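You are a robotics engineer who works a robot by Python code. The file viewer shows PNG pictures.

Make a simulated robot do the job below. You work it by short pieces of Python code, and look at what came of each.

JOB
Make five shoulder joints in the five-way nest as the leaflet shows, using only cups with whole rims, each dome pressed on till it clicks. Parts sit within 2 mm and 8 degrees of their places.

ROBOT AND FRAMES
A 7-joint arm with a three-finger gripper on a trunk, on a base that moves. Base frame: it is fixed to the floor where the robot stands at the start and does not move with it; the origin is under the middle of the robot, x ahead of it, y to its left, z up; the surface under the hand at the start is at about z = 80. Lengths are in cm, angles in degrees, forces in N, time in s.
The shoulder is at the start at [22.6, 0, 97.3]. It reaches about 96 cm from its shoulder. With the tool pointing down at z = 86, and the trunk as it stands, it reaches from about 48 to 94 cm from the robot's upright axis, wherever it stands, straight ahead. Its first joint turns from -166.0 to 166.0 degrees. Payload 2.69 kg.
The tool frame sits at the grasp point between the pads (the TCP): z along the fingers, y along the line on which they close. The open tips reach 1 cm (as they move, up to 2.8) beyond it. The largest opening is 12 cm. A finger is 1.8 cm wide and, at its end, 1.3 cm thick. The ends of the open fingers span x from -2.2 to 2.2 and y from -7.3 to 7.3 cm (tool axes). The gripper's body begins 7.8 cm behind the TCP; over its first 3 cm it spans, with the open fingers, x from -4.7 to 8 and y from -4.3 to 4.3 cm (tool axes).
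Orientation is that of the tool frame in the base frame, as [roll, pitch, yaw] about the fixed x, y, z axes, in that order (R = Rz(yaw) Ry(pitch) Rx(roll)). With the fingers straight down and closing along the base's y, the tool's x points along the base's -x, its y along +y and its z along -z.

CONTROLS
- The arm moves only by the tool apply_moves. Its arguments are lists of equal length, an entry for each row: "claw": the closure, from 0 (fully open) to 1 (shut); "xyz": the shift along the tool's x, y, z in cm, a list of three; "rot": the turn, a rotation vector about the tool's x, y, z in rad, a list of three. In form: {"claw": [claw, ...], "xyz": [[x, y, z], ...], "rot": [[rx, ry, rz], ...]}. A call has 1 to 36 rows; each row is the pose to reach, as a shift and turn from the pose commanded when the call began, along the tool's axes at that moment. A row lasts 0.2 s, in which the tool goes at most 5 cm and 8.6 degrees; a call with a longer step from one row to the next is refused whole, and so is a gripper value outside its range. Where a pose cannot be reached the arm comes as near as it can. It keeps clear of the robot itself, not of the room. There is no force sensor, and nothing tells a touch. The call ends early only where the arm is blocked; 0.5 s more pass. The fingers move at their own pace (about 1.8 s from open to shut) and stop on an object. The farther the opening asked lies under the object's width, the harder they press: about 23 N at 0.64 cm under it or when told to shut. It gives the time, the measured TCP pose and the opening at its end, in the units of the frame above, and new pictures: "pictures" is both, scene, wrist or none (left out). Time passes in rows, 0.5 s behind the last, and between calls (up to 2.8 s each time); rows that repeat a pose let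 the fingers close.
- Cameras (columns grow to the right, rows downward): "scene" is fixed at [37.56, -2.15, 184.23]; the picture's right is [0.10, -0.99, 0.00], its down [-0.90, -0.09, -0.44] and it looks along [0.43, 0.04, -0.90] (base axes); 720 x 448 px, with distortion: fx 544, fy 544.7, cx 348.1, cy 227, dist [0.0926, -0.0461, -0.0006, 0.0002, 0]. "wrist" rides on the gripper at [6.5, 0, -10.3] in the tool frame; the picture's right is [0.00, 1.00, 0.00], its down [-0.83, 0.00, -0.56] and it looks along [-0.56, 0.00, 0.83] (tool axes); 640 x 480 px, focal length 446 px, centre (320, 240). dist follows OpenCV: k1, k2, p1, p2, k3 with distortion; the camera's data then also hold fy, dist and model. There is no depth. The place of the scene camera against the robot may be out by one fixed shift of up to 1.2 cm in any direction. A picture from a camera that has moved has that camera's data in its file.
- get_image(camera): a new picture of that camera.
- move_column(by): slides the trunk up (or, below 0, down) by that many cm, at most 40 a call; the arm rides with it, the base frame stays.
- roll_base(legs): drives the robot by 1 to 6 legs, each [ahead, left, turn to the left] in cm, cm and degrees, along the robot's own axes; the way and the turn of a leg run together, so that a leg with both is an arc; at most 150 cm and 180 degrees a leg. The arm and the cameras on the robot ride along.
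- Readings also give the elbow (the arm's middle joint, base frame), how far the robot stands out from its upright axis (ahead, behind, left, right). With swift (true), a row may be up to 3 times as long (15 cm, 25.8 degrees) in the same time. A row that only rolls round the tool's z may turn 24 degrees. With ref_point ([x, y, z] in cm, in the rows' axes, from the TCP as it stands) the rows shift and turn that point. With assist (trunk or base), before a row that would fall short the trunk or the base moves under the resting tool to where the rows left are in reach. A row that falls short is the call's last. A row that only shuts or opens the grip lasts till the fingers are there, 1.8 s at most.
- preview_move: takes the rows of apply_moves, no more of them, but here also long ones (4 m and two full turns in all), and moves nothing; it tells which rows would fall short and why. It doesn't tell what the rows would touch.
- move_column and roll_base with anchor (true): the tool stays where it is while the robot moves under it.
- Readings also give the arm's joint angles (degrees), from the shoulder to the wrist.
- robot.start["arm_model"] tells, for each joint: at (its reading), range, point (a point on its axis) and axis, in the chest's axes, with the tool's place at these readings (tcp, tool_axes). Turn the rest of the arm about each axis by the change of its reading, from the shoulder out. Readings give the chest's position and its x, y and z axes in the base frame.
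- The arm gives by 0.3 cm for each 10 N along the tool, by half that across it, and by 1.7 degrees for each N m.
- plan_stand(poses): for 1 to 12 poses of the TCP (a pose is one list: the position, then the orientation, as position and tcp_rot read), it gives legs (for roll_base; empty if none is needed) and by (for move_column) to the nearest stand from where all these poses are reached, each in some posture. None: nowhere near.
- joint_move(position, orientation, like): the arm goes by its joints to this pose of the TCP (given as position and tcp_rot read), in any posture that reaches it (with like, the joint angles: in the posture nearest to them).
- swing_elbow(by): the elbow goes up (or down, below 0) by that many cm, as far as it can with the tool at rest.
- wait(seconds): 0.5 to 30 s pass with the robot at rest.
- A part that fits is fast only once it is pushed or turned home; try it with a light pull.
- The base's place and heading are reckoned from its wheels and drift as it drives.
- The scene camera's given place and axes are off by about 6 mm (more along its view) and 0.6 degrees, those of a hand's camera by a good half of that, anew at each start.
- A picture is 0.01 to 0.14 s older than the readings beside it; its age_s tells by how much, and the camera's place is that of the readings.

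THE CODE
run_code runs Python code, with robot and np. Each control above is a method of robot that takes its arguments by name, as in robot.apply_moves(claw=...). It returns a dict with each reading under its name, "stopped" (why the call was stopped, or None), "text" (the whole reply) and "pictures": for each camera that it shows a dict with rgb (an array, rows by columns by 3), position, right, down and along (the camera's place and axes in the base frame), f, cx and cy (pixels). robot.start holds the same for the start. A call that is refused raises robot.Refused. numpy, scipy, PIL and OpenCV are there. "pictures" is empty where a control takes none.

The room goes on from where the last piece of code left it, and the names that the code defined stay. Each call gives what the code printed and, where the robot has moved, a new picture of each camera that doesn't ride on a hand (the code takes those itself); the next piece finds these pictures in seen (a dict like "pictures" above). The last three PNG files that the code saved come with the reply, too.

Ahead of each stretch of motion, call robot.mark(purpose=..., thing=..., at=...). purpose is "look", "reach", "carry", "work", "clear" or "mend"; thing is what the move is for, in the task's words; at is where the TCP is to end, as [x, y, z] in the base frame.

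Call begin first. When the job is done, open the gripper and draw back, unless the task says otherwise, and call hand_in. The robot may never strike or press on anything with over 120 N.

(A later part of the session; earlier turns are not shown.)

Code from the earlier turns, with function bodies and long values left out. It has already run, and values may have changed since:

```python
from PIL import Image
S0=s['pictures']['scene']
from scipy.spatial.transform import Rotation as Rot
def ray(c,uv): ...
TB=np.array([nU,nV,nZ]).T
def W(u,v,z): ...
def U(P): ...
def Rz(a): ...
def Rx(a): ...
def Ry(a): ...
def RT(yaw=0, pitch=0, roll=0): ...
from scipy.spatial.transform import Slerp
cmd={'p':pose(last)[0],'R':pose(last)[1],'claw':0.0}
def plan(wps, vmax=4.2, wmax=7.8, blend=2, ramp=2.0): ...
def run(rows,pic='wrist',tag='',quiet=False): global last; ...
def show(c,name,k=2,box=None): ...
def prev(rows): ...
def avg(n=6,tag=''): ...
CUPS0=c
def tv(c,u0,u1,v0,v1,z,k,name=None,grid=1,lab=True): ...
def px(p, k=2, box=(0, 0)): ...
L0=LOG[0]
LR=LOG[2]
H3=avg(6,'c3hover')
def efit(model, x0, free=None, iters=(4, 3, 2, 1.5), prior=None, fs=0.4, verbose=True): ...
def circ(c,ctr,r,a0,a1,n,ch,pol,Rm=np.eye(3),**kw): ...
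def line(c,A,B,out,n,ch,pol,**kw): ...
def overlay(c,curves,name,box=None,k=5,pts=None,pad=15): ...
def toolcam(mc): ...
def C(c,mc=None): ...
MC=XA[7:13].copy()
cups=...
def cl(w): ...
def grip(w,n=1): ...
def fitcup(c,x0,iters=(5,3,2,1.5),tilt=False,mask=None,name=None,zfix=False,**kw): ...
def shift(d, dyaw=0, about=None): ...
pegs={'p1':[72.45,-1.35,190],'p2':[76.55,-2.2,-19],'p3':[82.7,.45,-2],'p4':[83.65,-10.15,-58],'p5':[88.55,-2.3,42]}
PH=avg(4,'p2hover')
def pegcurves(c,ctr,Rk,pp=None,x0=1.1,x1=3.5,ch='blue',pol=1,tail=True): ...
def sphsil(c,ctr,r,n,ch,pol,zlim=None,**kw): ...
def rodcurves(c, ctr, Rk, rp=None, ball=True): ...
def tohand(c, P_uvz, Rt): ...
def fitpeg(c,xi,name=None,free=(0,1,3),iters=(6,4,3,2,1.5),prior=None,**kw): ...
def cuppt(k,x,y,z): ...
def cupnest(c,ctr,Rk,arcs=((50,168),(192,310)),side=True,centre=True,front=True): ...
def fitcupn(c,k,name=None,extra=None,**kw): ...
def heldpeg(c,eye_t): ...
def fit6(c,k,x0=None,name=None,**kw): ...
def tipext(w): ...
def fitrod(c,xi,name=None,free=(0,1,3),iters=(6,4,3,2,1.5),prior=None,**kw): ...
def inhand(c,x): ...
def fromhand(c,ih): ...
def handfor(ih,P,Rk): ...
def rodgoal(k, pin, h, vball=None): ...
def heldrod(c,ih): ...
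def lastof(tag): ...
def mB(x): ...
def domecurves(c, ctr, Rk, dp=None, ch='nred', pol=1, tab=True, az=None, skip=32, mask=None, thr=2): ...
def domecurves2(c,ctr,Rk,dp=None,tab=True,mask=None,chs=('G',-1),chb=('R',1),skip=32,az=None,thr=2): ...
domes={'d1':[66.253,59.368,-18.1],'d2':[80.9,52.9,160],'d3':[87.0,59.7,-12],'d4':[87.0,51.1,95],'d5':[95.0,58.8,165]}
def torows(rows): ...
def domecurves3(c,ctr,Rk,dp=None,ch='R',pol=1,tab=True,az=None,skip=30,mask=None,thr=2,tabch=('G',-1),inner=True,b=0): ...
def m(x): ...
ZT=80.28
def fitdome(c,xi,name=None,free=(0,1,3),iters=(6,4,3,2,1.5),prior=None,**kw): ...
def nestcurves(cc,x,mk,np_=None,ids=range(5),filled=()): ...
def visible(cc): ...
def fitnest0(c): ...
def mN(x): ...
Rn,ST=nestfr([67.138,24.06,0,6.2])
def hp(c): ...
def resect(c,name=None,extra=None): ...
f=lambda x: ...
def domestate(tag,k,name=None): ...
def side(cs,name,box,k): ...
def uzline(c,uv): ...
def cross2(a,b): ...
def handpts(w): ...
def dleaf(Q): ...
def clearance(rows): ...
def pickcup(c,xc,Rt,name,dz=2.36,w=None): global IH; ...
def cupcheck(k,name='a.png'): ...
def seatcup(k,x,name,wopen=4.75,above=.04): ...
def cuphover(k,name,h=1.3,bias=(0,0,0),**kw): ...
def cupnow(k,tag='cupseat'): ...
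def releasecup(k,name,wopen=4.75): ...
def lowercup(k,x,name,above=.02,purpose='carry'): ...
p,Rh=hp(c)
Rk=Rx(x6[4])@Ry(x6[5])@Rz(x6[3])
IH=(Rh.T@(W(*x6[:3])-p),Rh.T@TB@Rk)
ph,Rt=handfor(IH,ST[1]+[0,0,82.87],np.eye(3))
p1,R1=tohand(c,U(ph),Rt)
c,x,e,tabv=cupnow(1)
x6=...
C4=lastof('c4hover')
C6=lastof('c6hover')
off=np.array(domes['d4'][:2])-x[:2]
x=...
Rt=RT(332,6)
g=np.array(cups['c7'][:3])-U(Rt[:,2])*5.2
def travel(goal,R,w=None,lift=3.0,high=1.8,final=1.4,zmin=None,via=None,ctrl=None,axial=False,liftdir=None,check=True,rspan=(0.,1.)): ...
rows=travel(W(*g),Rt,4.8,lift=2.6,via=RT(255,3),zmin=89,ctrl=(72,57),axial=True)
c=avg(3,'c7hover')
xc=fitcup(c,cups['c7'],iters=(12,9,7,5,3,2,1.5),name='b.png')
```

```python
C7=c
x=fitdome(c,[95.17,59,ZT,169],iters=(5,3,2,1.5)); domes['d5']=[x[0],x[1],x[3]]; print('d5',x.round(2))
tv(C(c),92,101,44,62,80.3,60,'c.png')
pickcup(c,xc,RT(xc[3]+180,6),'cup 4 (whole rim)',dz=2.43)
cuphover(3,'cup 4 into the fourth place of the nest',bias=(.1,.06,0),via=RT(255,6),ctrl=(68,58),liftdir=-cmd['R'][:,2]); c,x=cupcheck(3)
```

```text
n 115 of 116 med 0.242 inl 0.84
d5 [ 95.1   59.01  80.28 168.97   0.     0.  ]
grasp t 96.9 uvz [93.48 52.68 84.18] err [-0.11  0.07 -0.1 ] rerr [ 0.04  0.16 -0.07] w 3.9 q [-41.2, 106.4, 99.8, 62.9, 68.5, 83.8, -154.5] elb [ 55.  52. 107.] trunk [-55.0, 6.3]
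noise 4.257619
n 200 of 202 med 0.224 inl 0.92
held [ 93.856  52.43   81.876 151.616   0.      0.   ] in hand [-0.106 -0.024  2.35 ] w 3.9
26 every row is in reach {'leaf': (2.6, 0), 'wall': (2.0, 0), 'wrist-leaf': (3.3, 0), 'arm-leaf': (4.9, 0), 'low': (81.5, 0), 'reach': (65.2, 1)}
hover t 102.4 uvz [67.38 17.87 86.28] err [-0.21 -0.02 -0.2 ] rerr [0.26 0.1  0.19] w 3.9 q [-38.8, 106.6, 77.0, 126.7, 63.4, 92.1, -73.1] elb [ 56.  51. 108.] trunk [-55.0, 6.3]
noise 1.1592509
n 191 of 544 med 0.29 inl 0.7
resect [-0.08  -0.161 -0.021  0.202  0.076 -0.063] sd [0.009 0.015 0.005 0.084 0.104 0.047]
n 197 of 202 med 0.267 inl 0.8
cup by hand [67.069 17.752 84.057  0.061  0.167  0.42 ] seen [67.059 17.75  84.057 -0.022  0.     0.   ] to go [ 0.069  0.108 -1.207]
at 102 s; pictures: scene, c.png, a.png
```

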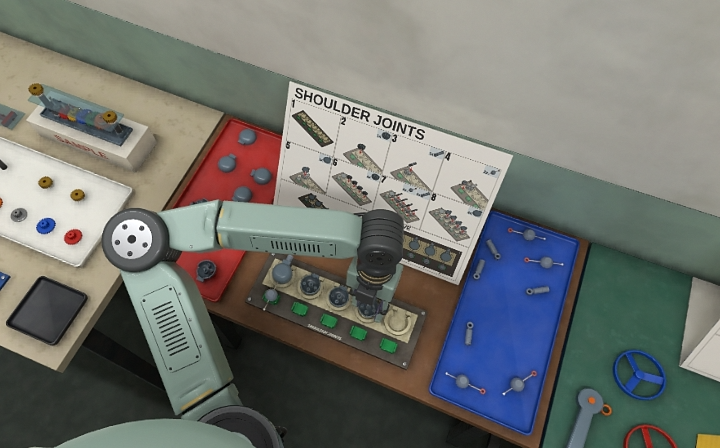

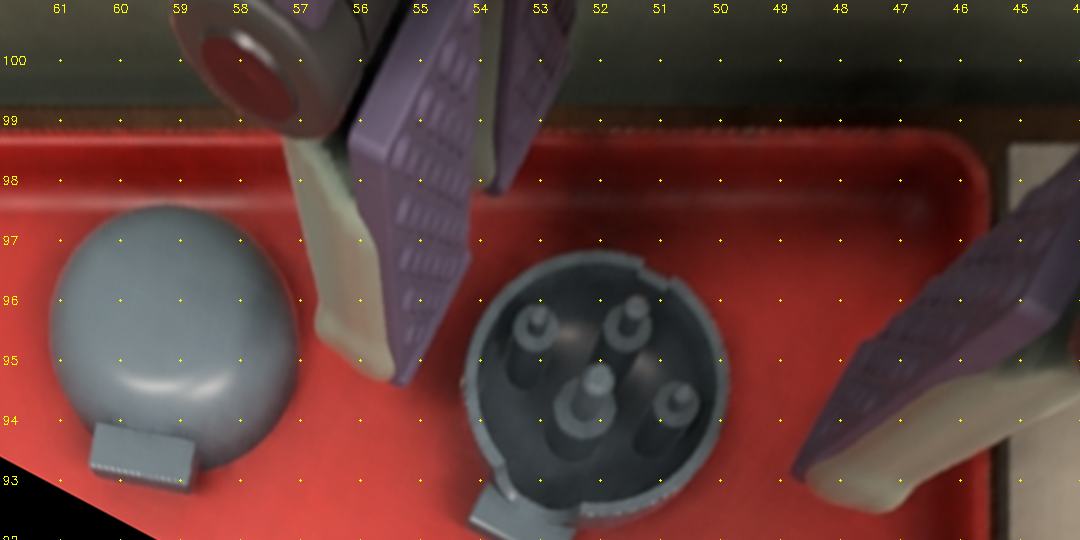

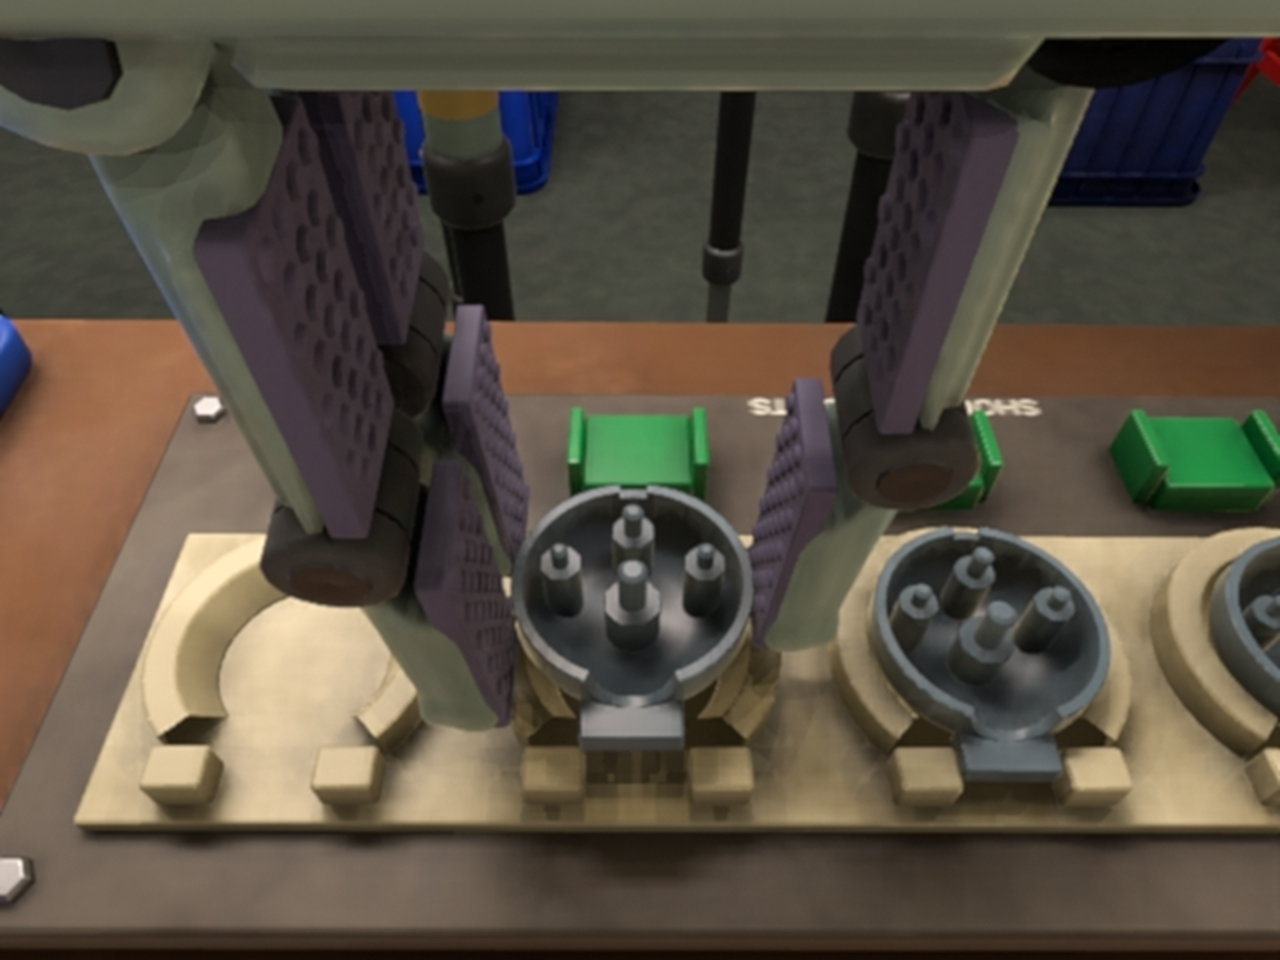

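```python
c,x,e,tabv=lowercup(3,x,'cup 4 into the fourth place of the nest',above=.05)
if abs(tabv)<.075 and abs(e[2])<.17 and np.hypot(*e[:2])<.14: c,x6=releasecup(3,'cup 4')
show(c,'b.png',3,(170,180,580,450))
```

```text
seat t 103.5 uvz [67.54 17.92 85.31] err [-0.11 -0.08 -0.01] rerr [0.16 0.1  0.27] w 3.9 q [-38.9, 106.0, 78.4, 127.2, 64.7, 91.3, -73.0] elb [ 56.  51. 108.] trunk [-55.0, 6.3]
noise 2.0507596
n 186 of 484 med 0.262 inl 0.72
resect [-0.132 -0.082  0.029  0.03  -0.017  0.044] sd [0.005 0.01  0.004 0.057 0.06  0.036]
held cup [67.127 17.909 83.028  0.204  0.097  0.188] to go [ 0.011 -0.049 -0.178] tab off 0.057
at 104 s; pictures: scene, b.png
```

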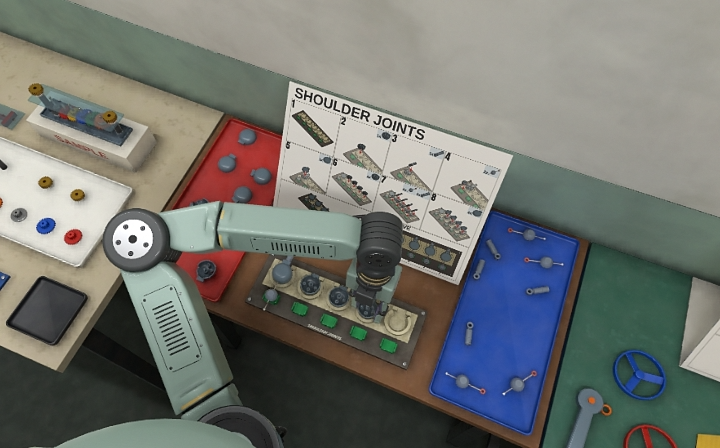

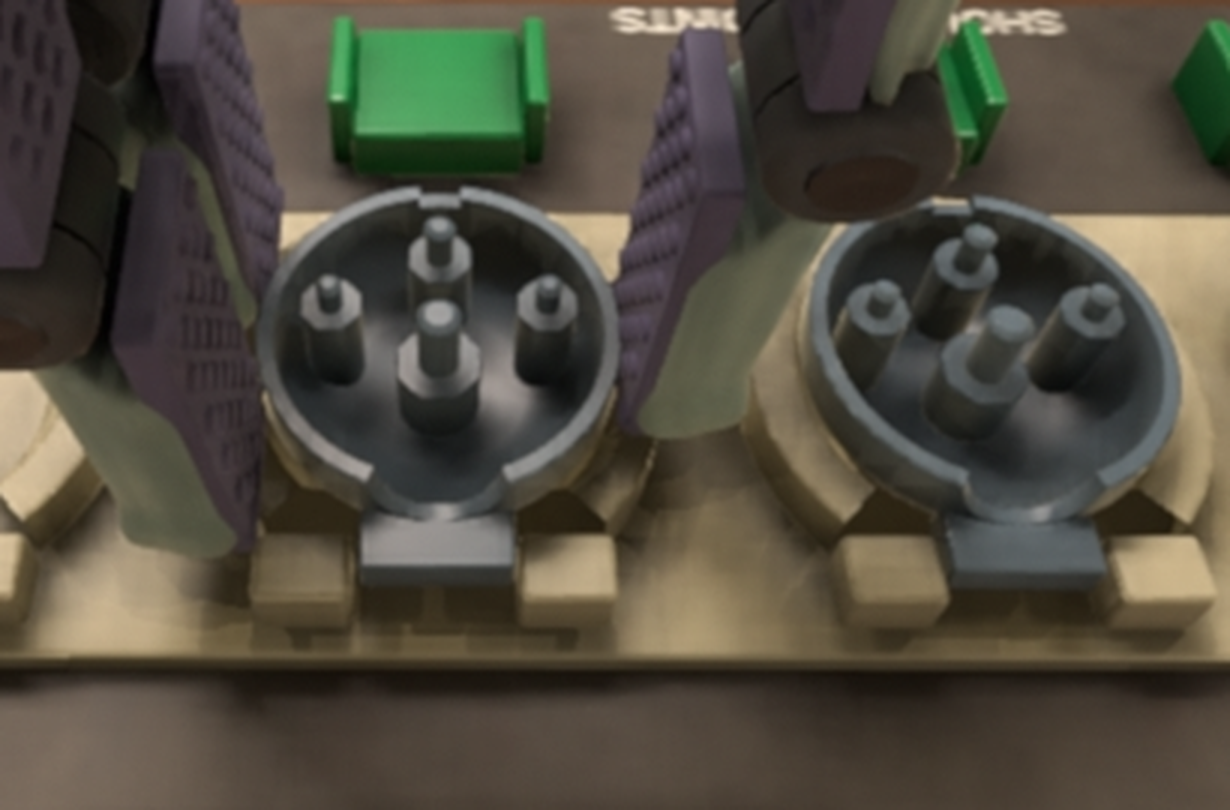

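```python
p1,R1=shift([0,-.02,-.1]); robot.mark(purpose='carry',thing='cup 4 into the fourth place of the nest',at=p1.tolist())
run([(p1,R1,cmd['claw'])],pic=None,tag='seat',quiet=True)
c,x6=releasecup(3,'cup 4'); show(c,'b.png',3,(170,180,580,450))
if max(abs(x6[4]),abs(x6[5]))<2.5:
    rows=travel(W(60.7,61.537,87.0),RT(188),4.7,lift=2.6,zmin=89)
    robot.mark(purpose='reach',thing='cup 5 (whole rim)',at=W(60.7,61.537,84.2).tolist())
    run(rows,pic=None,tag='hover'); c=avg(3,'c1hover'); show(c,'a.png'); xc=fitcup(c,cups['c1'],iters=(7,5,3,2,1.5)); print(xc.round(3),U(hp(c)[0]).round(3))
    tv(C(c),56,66,56,68,81.2,70,'c.png')
```

```text
noise 3.0782745
n 175 of 484 med 0.267 inl 0.83
resect [-0.058 -0.095 -0.022 -0.133  0.038  0.04 ] sd [0.005 0.013 0.004 0.073 0.066 0.041]
n 124 of 124 med 0.128 inl 1.0
cup 3 [67.19 17.88 82.84 -0.44 -0.07 -0.17] off [0.056 0.022]
16 every row is in reach {'leaf': (8.8, 0), 'wall': (21.8, 0), 'wrist-leaf': (16.4, 0), 'arm-leaf': (18.4, 0), 'low': (82.5, 0), 'reach': (47.3, 14)}
hover t 108.5 uvz [60.8  61.45 86.85] err [ 0.1  -0.09 -0.15] rerr [-0.01  0.1   0.  ] w 4.8 q [-93.1, 100.2, 77.3, 109.6, 76.0, 98.4, -9.6] elb [ 25.  59. 104.] trunk [-55.0, 6.3]
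noise 1.2101853
n 189 of 202 med 0.19 inl 0.89
[ 60.667  61.582  81.824 188.02    0.      0.   ] [60.73  61.471 86.953]
at 108 s; pictures: scene, b.png, a.png, c.png
```

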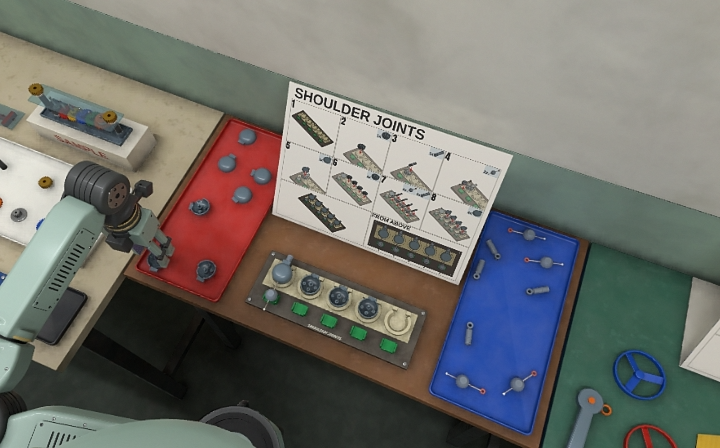

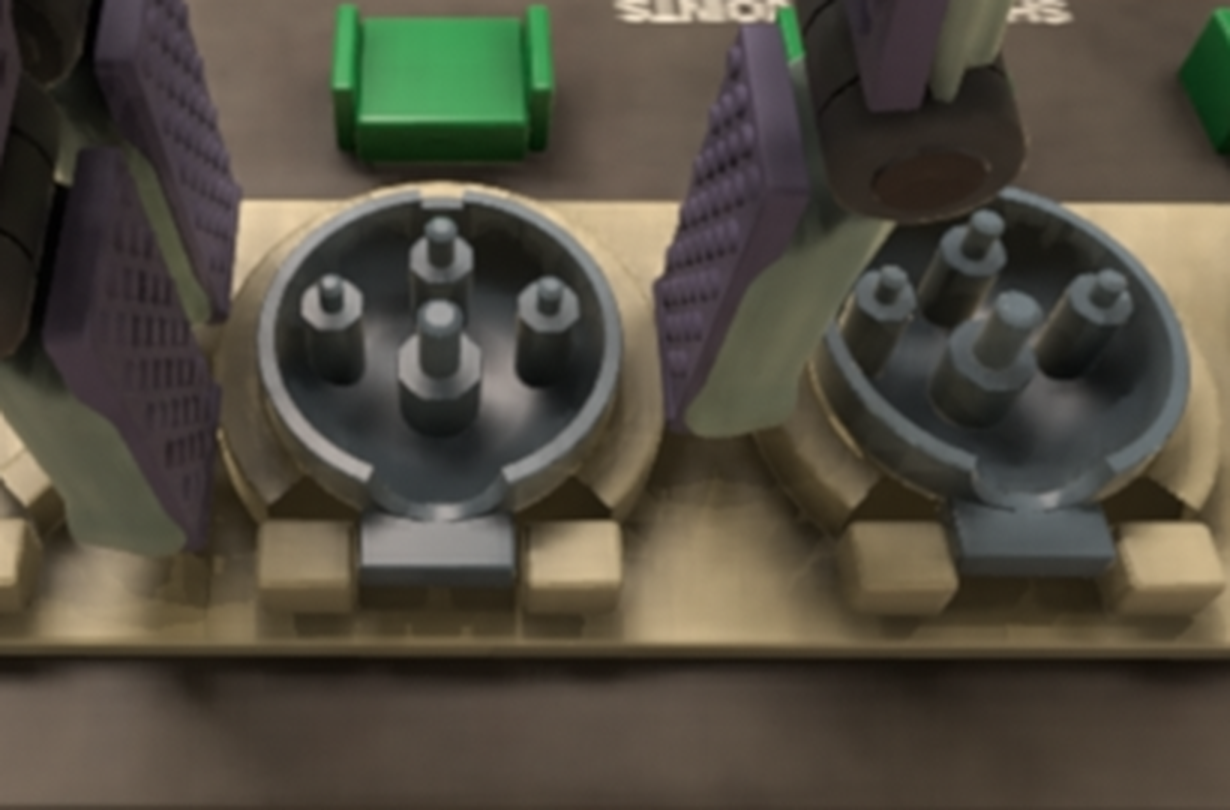

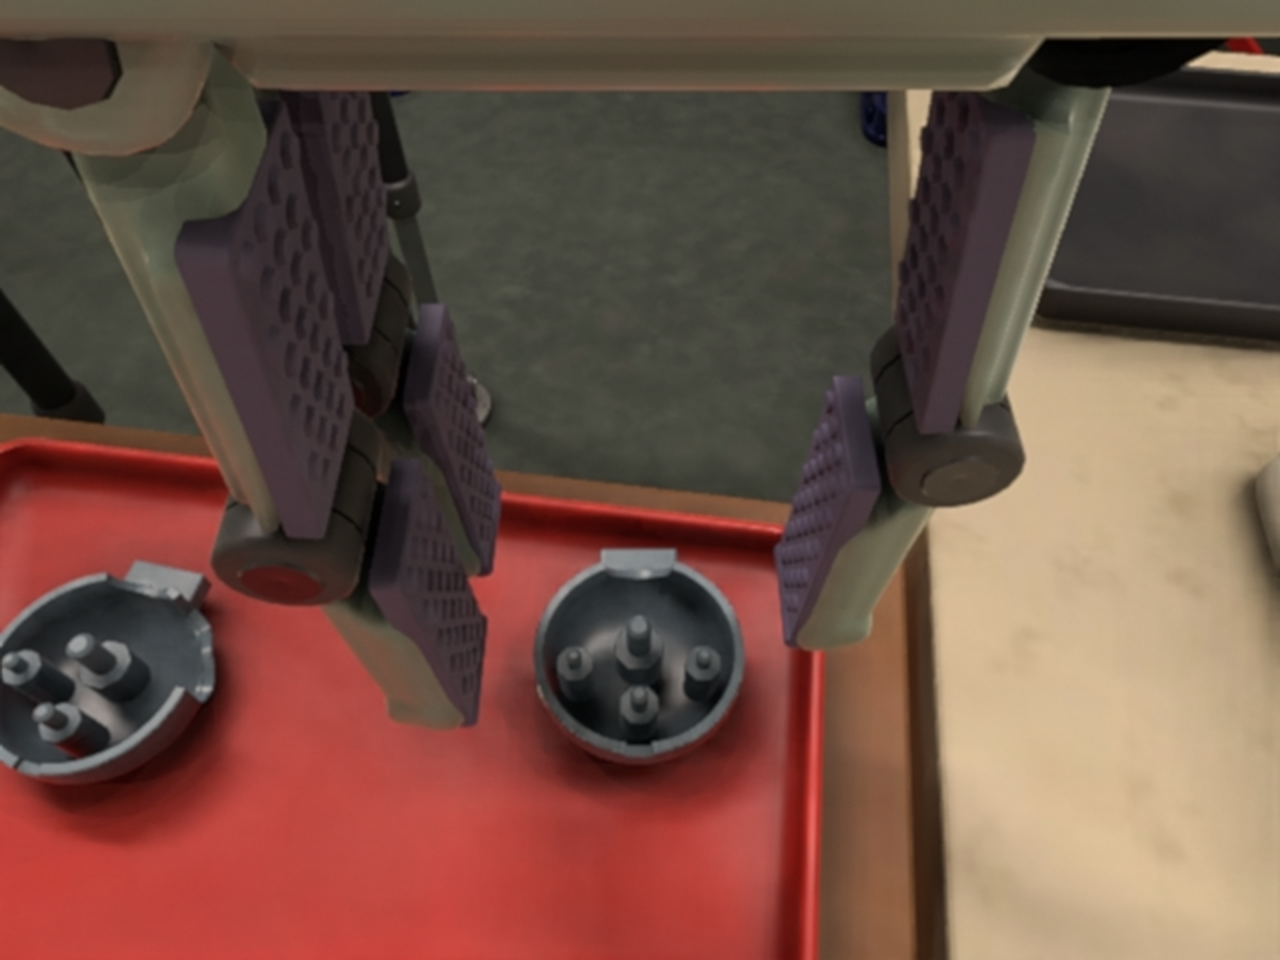

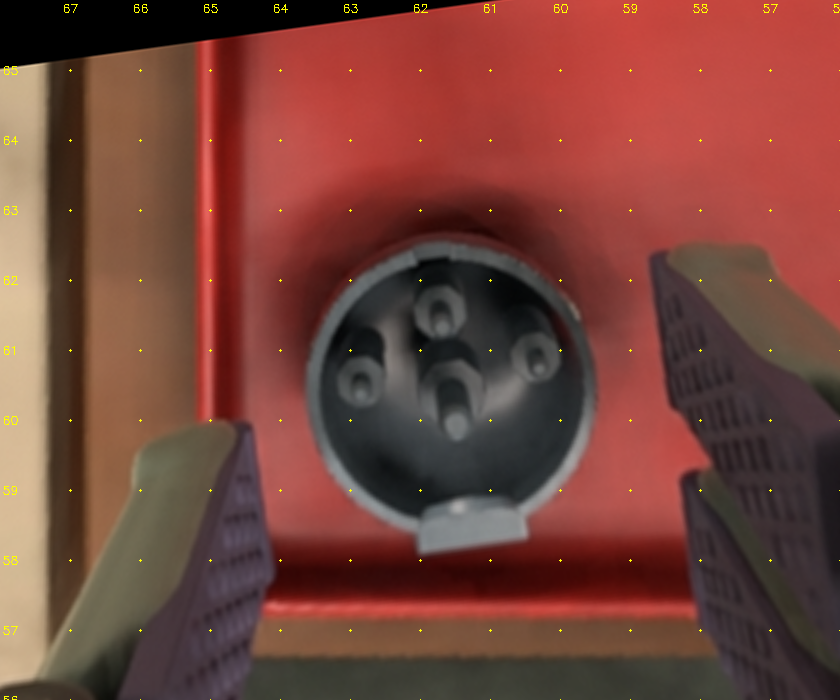

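```python
C1H=c
def m(x):
    return [line(C(v),[u0,x[0],x[1]],[u1,x[0],x[1]],[0,1,0],20,'red',-1,thr=2) for v,u0,u1 in ((C1H,61,65),(H3,64,76),(lastof('c3held'),64,74),(CUPS0,62,80))]
x=efit(m,[65.2,81.2],iters=(6,4,3,2)); print('tray edge',x.round(2))
overlay(H3,m(x),'a.png'); overlay(C1H,m(x),'b.png')
```

```text
n 80 of 80 med 0.469 inl 0.69
tray edge [65.19 81.18]
at 108 s; pictures: a.png, b.png
```

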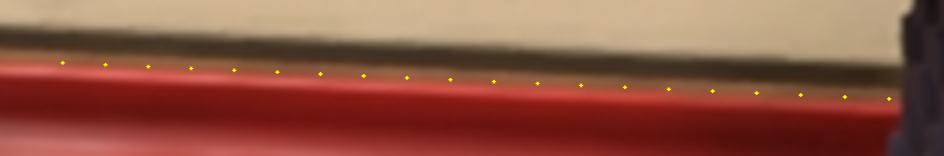

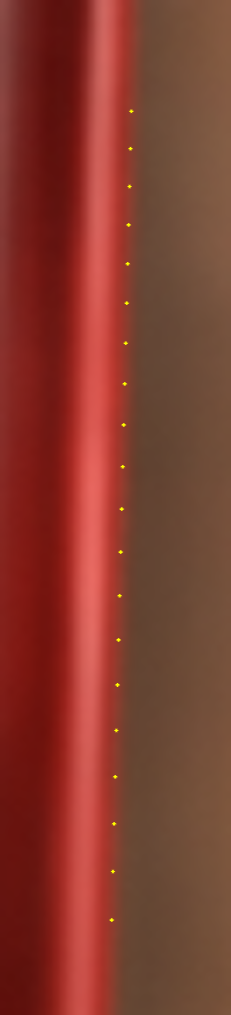

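```python
pickcup(C1H,xc,RT(xc[3]),'cup 5 (whole rim)',dz=2.46,w=4.42)
cuphover(4,'cup 5 into the fifth place of the nest',bias=(0,.05,0),via=RT(94)); c,x=cupcheck(4)
```

```text
grasp t 110.6 uvz [60.62 61.59 84.45] err [-0.01 -0.06  0.12] rerr [ 0.04  0.04 -0.06] w 3.89 q [-93.4, 98.4, 79.8, 110.7, 78.4, 96.5, -9.7] elb [ 25.  59. 103.] trunk [-55.0, 6.3]
noise 1.3331667
n 167 of 202 med 0.252 inl 0.81
held [ 60.644  61.617  81.797 188.19    0.      0.   ] in hand [-0.006 -0.029  2.57 ] w 3.89
30 every row is in reach {'leaf': (10.9, 29), 'wall': (26.8, 27), 'wrist-leaf': (19.6, 29), 'arm-leaf': (21.6, 29), 'low': (81.8, 0), 'reach': (47.0, 1)}
hover t 116.9 uvz [67.05 11.54 86.76] err [-0.09 -0.2   0.04] rerr [-0.24  0.08  0.19] w 3.89 q [-27.2, 99.7, 72.3, 127.9, 71.2, 97.5, 93.5] elb [ 62.  47. 104.] trunk [-55.0, 6.3]
noise 5.727378
n 197 of 384 med 0.089 inl 0.96
resect [ 0.032 -0.001  0.     0.006  0.055 -0.114] sd [0.002 0.002 0.003 0.019 0.028 0.009]
n 153 of 202 med 0.289 inl 0.86
cup by hand [67.131 11.611 84.167  0.122  0.252 -0.243] seen [67.128 11.612 84.167  0.095  0.     0.   ] to go [ 0.007  0.049 -1.317]
at 117 s; pictures: scene, a.png
```

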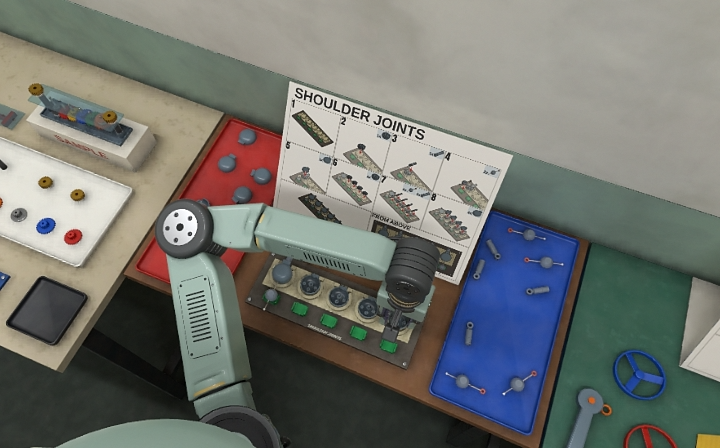

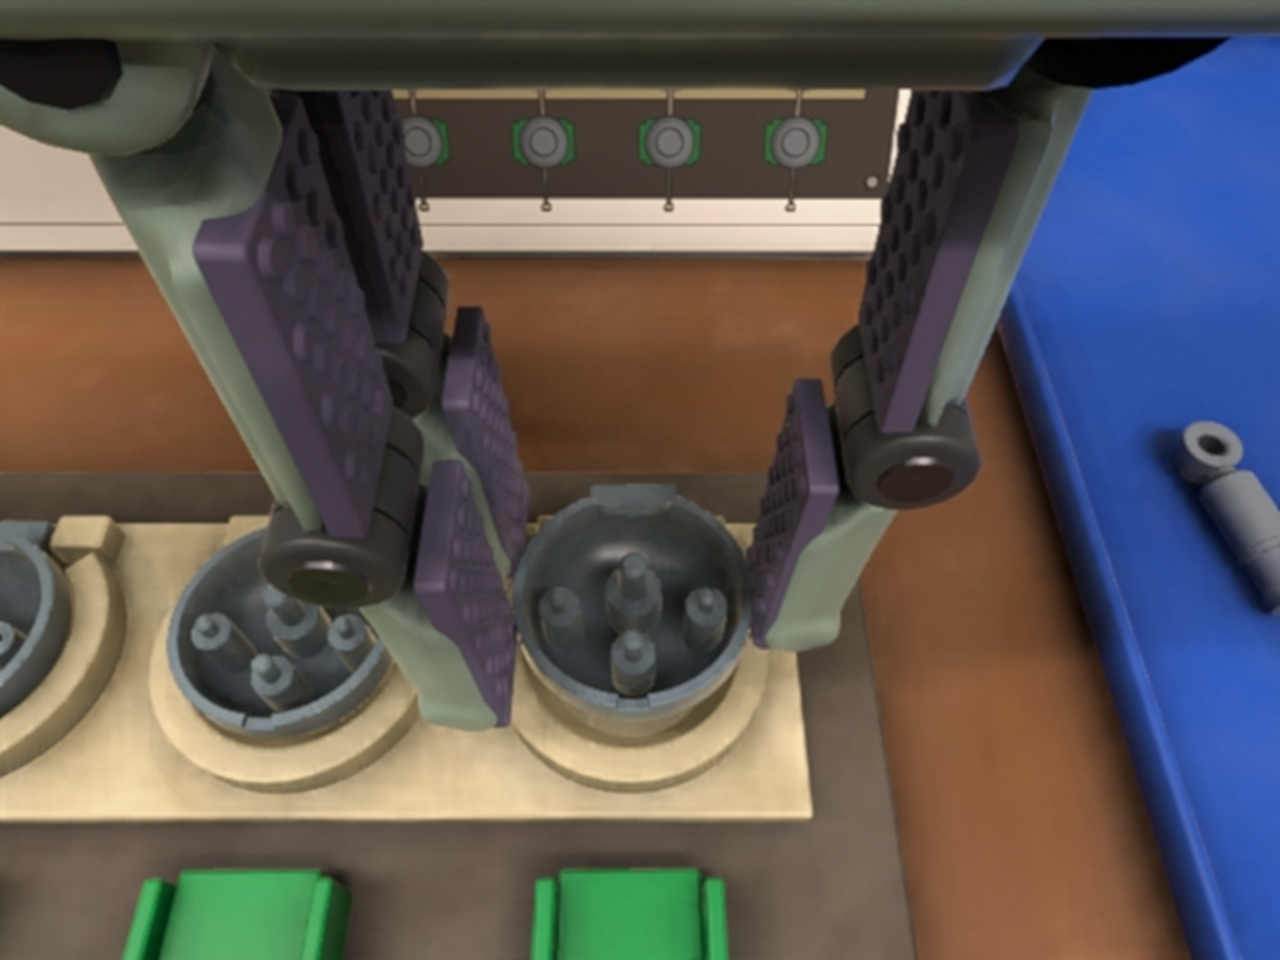

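```python
c,x,e,tabv=lowercup(4,x,'cup 5 into the fifth place of the nest',above=-.03)
if abs(tabv)<.075 and abs(e[2])<.15 and np.hypot(*e[:2])<.14: c,x6=releasecup(4,'cup 5')
show(c,'b.png',3,(100,180,510,450))
R3H=lastof('r3hover'); R3D=lastof('r3down'); P2D=lastof('p2held')
for nm,vs_ in (('p3',(R3H,R3D,LR,L0)),('p4',(R3H,R3D,L0)),('p5',(LR,L0)),('p1',(L0,))):
    for v in vs_:
        x=fitpeg(v,[pegs[nm][0]-.15,pegs[nm][1],81.19,pegs[nm][2],-1,0],iters=(7,5,3,2,1.5)); print(nm,v['tag'],x.round(2))
im=[tv(C(v),78,93,-5,5,81.15,60) for v in (R3H,L0,PH)]; Image.fromarray(np.hstack(im)).save('a.png')
```

```text
seat t 118.1 uvz [67.14 11.72 85.45] err [-0.   -0.07  0.08] rerr [-0.14 -0.02 -0.19] w 3.89 q [-27.6, 98.7, 74.0, 128.9, 73.0, 96.6, 93.9] elb [ 62.  47. 104.] trunk [-55.0, 6.3]
noise 7.359013
n 153 of 324 med 0.098 inl 0.99
resect [-0.031  0.019 -0.012 -0.145  0.035  0.009] sd [0.002 0.003 0.004 0.028 0.026 0.012]
held cup [67.147 11.749 82.826 -0.301  0.054 -0.23 ] to go [-0.009 -0.089  0.024] tab off 0.077
n 117 of 118 med 0.3 inl 0.88
p3 r3hover [82.41  0.49 81.19 -2.47 -1.    0.  ]
n 113 of 118 med 0.327 inl 0.74
p3 r3down [82.37  0.44 81.19 -2.38 -1.    0.  ]
n 118 of 118 med 0.204 inl 0.99
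p3 leafR [82.45  0.31 81.19 -3.03 -1.    0.  ]
n 118 of 118 med 0.206 inl 0.94
p3 afterbase [82.47  0.39 81.19 -3.04 -1.    0.  ]
n 117 of 118 med 0.299 inl 0.9
p4 r3hover [ 83.37 -10.09  81.19 -57.78  -1.     0.  ]
n 116 of 118 med 0.347 inl 0.8
p4 r3down [ 83.33 -10.14  81.19 -58.07  -1.     0.  ]
n 118 of 118 med 0.186 inl 0.97
p4 afterbase [ 83.45 -10.14  81.19 -57.82  -1.     0.  ]
n 98 of 118 med 0.122 inl 0.98
p5 leafR [88.36 -2.38 81.19 43.81 -1.    0.  ]
n 118 of 118 med 0.266 inl 0.91
p5 afterbase [88.37 -2.29 81.19 43.78 -1.    0.  ]
n 108 of 118 med 0.203 inl 1.0
p1 afterbase [ 72.3   -1.39  81.19 191.09  -1.     0.  ]
at 118 s; pictures: scene, b.png, a.png
```

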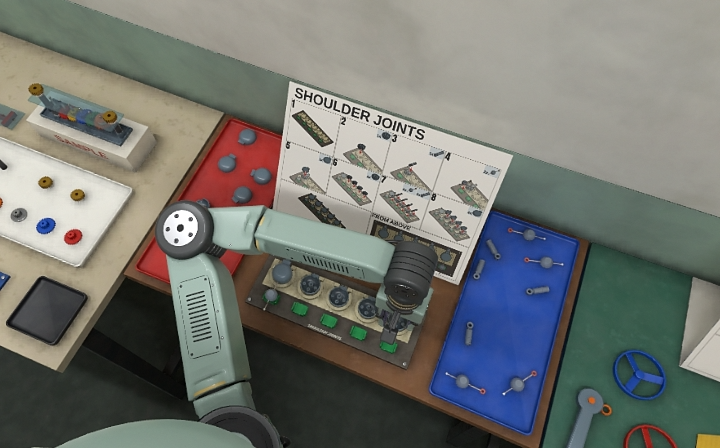

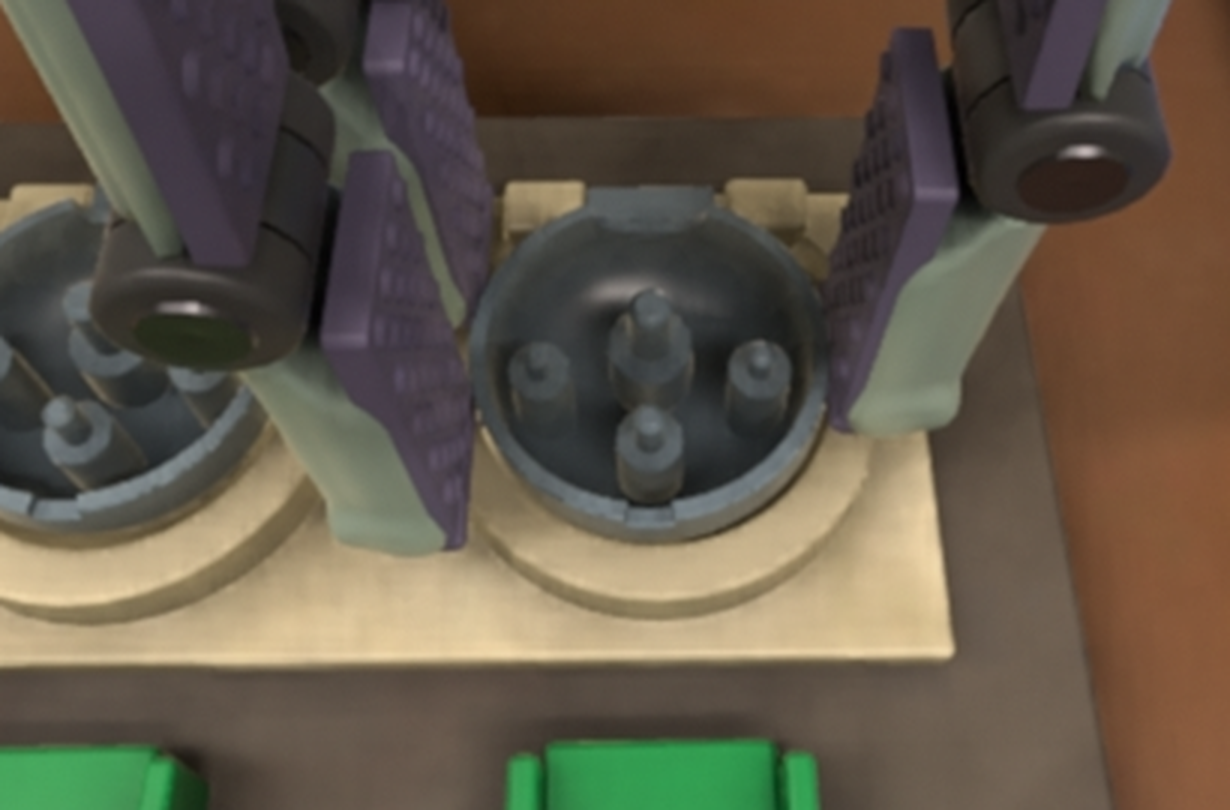

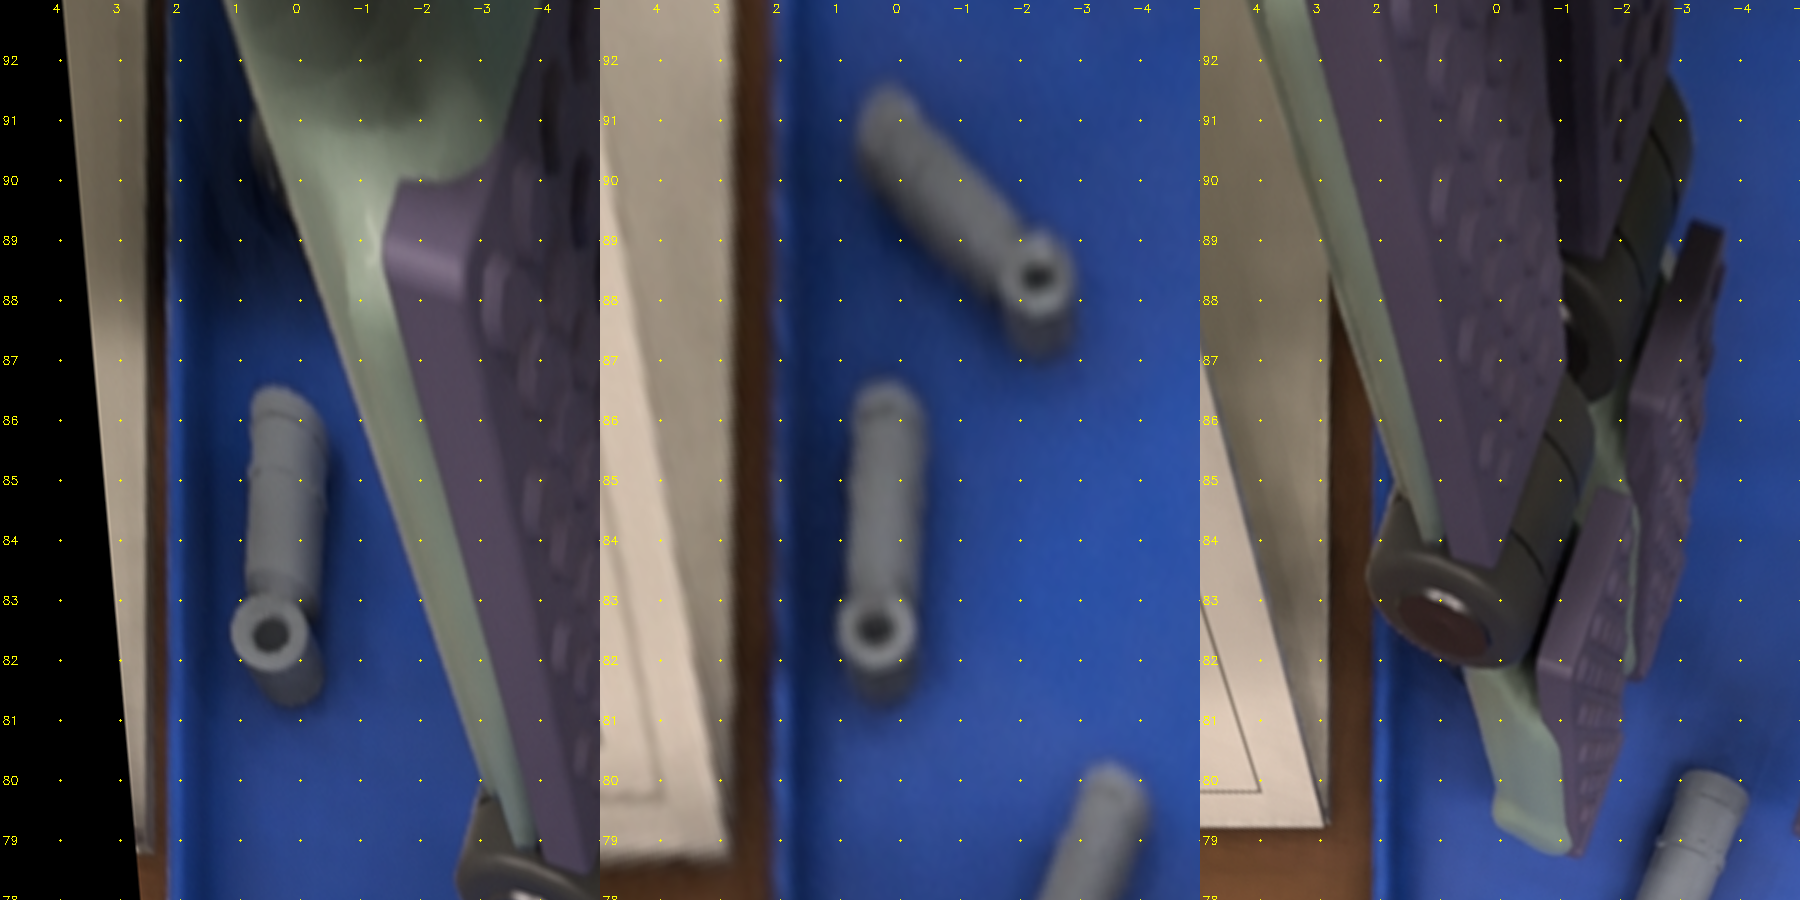

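```python
p1,R1=shift([0,-.04,.02]); robot.mark(purpose='carry',thing='cup 5 into the fifth place of the nest',at=p1.tolist())
run([(p1,R1,cmd['claw'])],pic=None,tag='seat',quiet=True)
c,x6=releasecup(4,'cup 5'); show(c,'b.png',3,(100,180,510,450))
pegs.update(p3=[82.43,.40,-2.7],p4=[83.4,-10.12,-57.9],p5=[88.36,-2.33,43.8],p1=[72.3,-1.39,191.1])
EDGE=np.array([0,-1.3,2.72])
def edgepose(u,v,z,lean,yaw=-2.7):
    R=RT(yaw,0,lean); return W(u,v,z)-R@EDGE,R
pe,Re=edgepose(84.45,1.08,80.95,27)
hov=pe-Re[:,2]*2.2
if max(abs(x6[4]),abs(x6[5]))<2.5:
    rows=travel(hov,Re,0.1,lift=2.6,axial=True,final=2.0,ctrl=(74,-3),check=False)
    print(clearance([(pe,Re,1.0)]))
    Q=U(pe+handpts(0)@Re.T); print(Q[Q[:,1]>2.3].round(1))
```

```text
noise 2.6374218
n 165 of 324 med 0.106 inl 0.96
resect [-0.034  0.043 -0.018 -0.221  0.009 -0.062] sd [0.002 0.003 0.004 0.03  0.024 0.014]
n 120 of 124 med 0.111 inl 0.96
cup 4 [67.13 11.74 82.85 -0.63 -0.35  0.2 ] off [0.    0.083]
12 every row is in reach {'leaf': (0.1, 11), 'wall': (9.4, 10), 'wrist-leaf': (10.2, 11), 'arm-leaf': (9.6, 11), 'low': (82.6, 11), 'reach': (62.3, 9)}
{'leaf': (-0.8, 0), 'wall': (9.4, 0), 'wrist-leaf': (8.8, 0), 'arm-leaf': (8.4, 0), 'low': (80.7, 0), 'reach': (61.1, 0)}
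[[86.8  3.4 81.9]
 [82.3  2.5 81.3]
 [82.4  3.6 81.9]
 [85.4  2.3 81.3]
 [83.6  2.4 81.3]
 [82.2  2.3 86.3]]
at 119 s; pictures: scene, b.png
```

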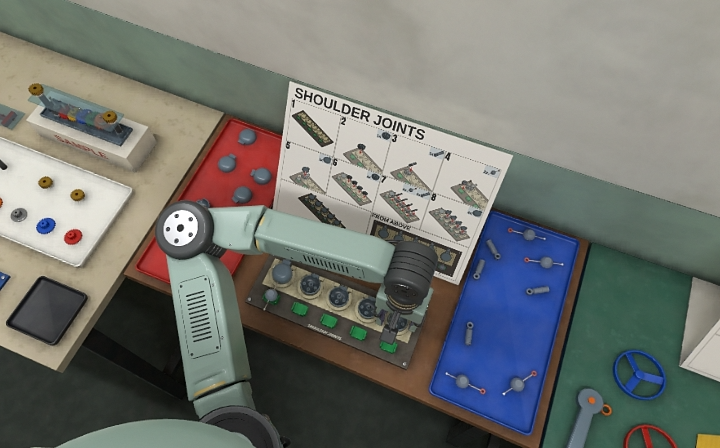

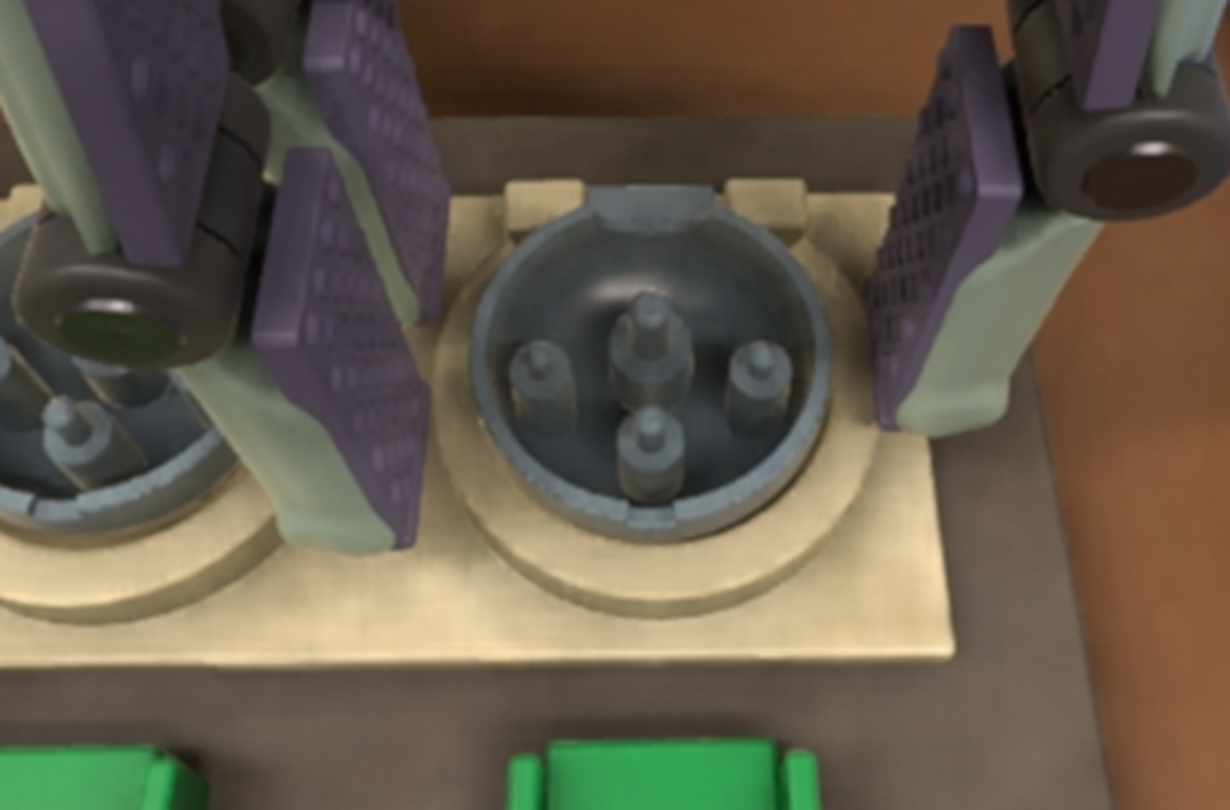

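```python
tc=toolcam(MC)
def onx(p,x):
    d=ray(tc,px(p))[0]; return (tc['position']+d*(x-tc['position'][0])/d[0]).round(2)
print('single, opening 1.19 (half .6)')
for p_ in [(684,645),(700,650),(745,643),(756,632),(754,605),(770,560),(796,507),(861,458),(856,408),(843,400),(1047,85)]: print(p_,onx(p_,.88))
print('pair')
for p_ in [(594,722),(560,729),(514,722),(507,705),(510,685),(468,605),(388,560),(393,515),(410,505),(133,155)]: print(p_,onx(p_,2.2))
for lean,u0,yaw in ((27,84.45,-2.7),(30,85.0,-2.7),(32,85.0,0)):
    pe,Re=edgepose(u0,1.08,80.95,lean,yaw)
    prof=np.array([[2.2,1.3,2.72],[2.2,1.3,1.8],[2.2,1.75,-.2],[2.3,2.4,-1.0],[2.3,2.4,-2.0],[2.2,3.6,-6]]); P=np.vstack([np.linspace(a,b,10) for a,b in zip(prof[:-1],prof[1:])])
    Q=U(pe+P@Re.T); a=(Q-[79.9,0,80])@np.array([-.866,0,.5]); a=np.where(a>0,a,np.maximum(-a-.4,0)); d=np.hypot(a,np.maximum(2.8-Q[:,1],0)); print(lean,u0,d.min().round(2),Q[d.argmin()].round(1))
```

```text
single, opening 1.19 (half .6)
(684, 645) [ 0.88 -0.86  2.83]
(700, 650) [ 0.88 -1.14  3.04]
(745, 643) [ 0.88 -1.85  2.75]
(756, 632) [ 0.88 -1.98  2.32]
(754, 605) [ 0.88 -1.84  1.34]
(770, 560) [ 0.88 -1.91 -0.06]
(796, 507) [ 0.88 -2.06 -1.42]
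(861, 458) [ 0.88 -2.65 -2.47]
(856, 408) [ 0.88 -2.4  -3.39]
(843, 400) [ 0.88 -2.24 -3.52]
(1047, 85) [ 0.88 -3.01 -7.07]
pair
(594, 722) [2.2  0.56 2.69]
(560, 729) [2.2  1.11 3.02]
(514, 722) [2.2  1.79 2.69]
(507, 705) [2.2  1.8  1.93]
(510, 685) [2.2  1.66 1.12]
(468, 605) [ 2.2   1.85 -1.41]
(388, 560) [ 2.2   2.51 -2.5 ]
(393, 515) [ 2.2   2.25 -3.4 ]
(410, 505) [ 2.2   2.05 -3.59]
(133, 155) [ 2.2   2.86 -7.46]
27 84.45 0.0 [82.3  2.9 83.6]
30 85.0 0.2 [82.9  2.6 84.1]
32 85.0 0.33 [82.8  2.6 83.8]
at 119 s; pictures: none, as the robot has not moved
```

```python
pe,Re=edgepose(85.0,1.08,80.97,30)
hov=pe-Re[:,2]*1.8
rows=travel(hov,Re,0.1,lift=2.6,axial=True,final=3.0,ctrl=(74,-5),check=False)
print([clearance([r])['leaf'][0] for r in rows])
```

```text
13 every row is in reach {'leaf': (0.1, 12), 'wall': (8.9, 10), 'wrist-leaf': (10.7, 12), 'arm-leaf': (9.5, 12), 'low': (82.3, 12), 'reach': (63.7, 9)}
[10.5, 11.0, 10.9, 9.9, 8.1, 5.8, 3.5, 2.3, 1.9, 1.2, 0.6, 0.2, 0.1]
at 119 s; pictures: scene
```

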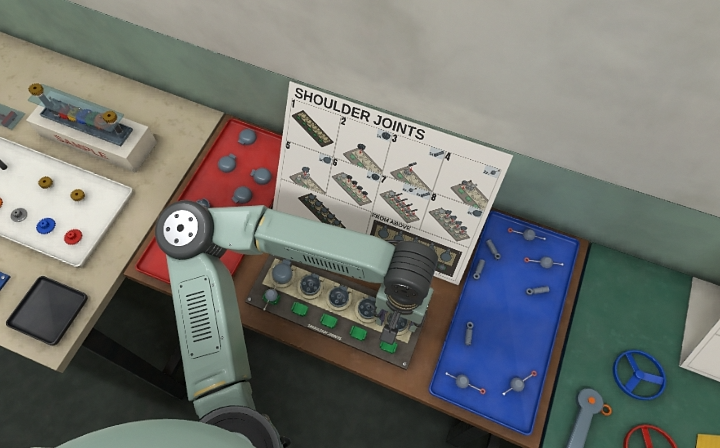

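```python
hov=pe-Re[:,2]*2.1
rows=travel(hov,Re,0.1,lift=2.6,axial=True,final=3.0,ctrl=(74,-5),check=False)
robot.mark(purpose='reach',thing='peg 2, tight against the tray side',at=pe.tolist())
run(rows,pic=None,tag='hover'); c=avg(3,'p3pre'); show(c,'a.png')
xp=fitpeg(c,[82.43,.4,81.19,-2.7,-1,0],x1=0,tail=False,free=(0,1),name='b.png'); print(xp.round(2),U(hp(c)[0]-cmd['p']).round(2))
```

```text
13 every row is in reach {'leaf': (0.2, 12), 'wall': (8.9, 10), 'wrist-leaf': (10.9, 12), 'arm-leaf': (9.6, 12), 'low': (82.5, 12), 'reach': (63.8, 9)}
hover t 122.1 uvz [84.82 -0.27 85.71] err [-0.12 -0.07 -0.08] rerr [-0.1  -0.09 -0.2 ] w 0.0 q [18.4, 108.9, 102.9, 70.7, 80.6, 111.9, 115.8] elb [ 68.  21. 108.] trunk [-55.0, 6.3]
noise 0.70558256
n 68 of 68 med 0.232 inl 0.87
[82.39  0.38 81.19 -2.7  -1.    0.  ] [-0.06 -0.02 -0.03]
at 122 s; pictures: scene, a.png, b.png
```

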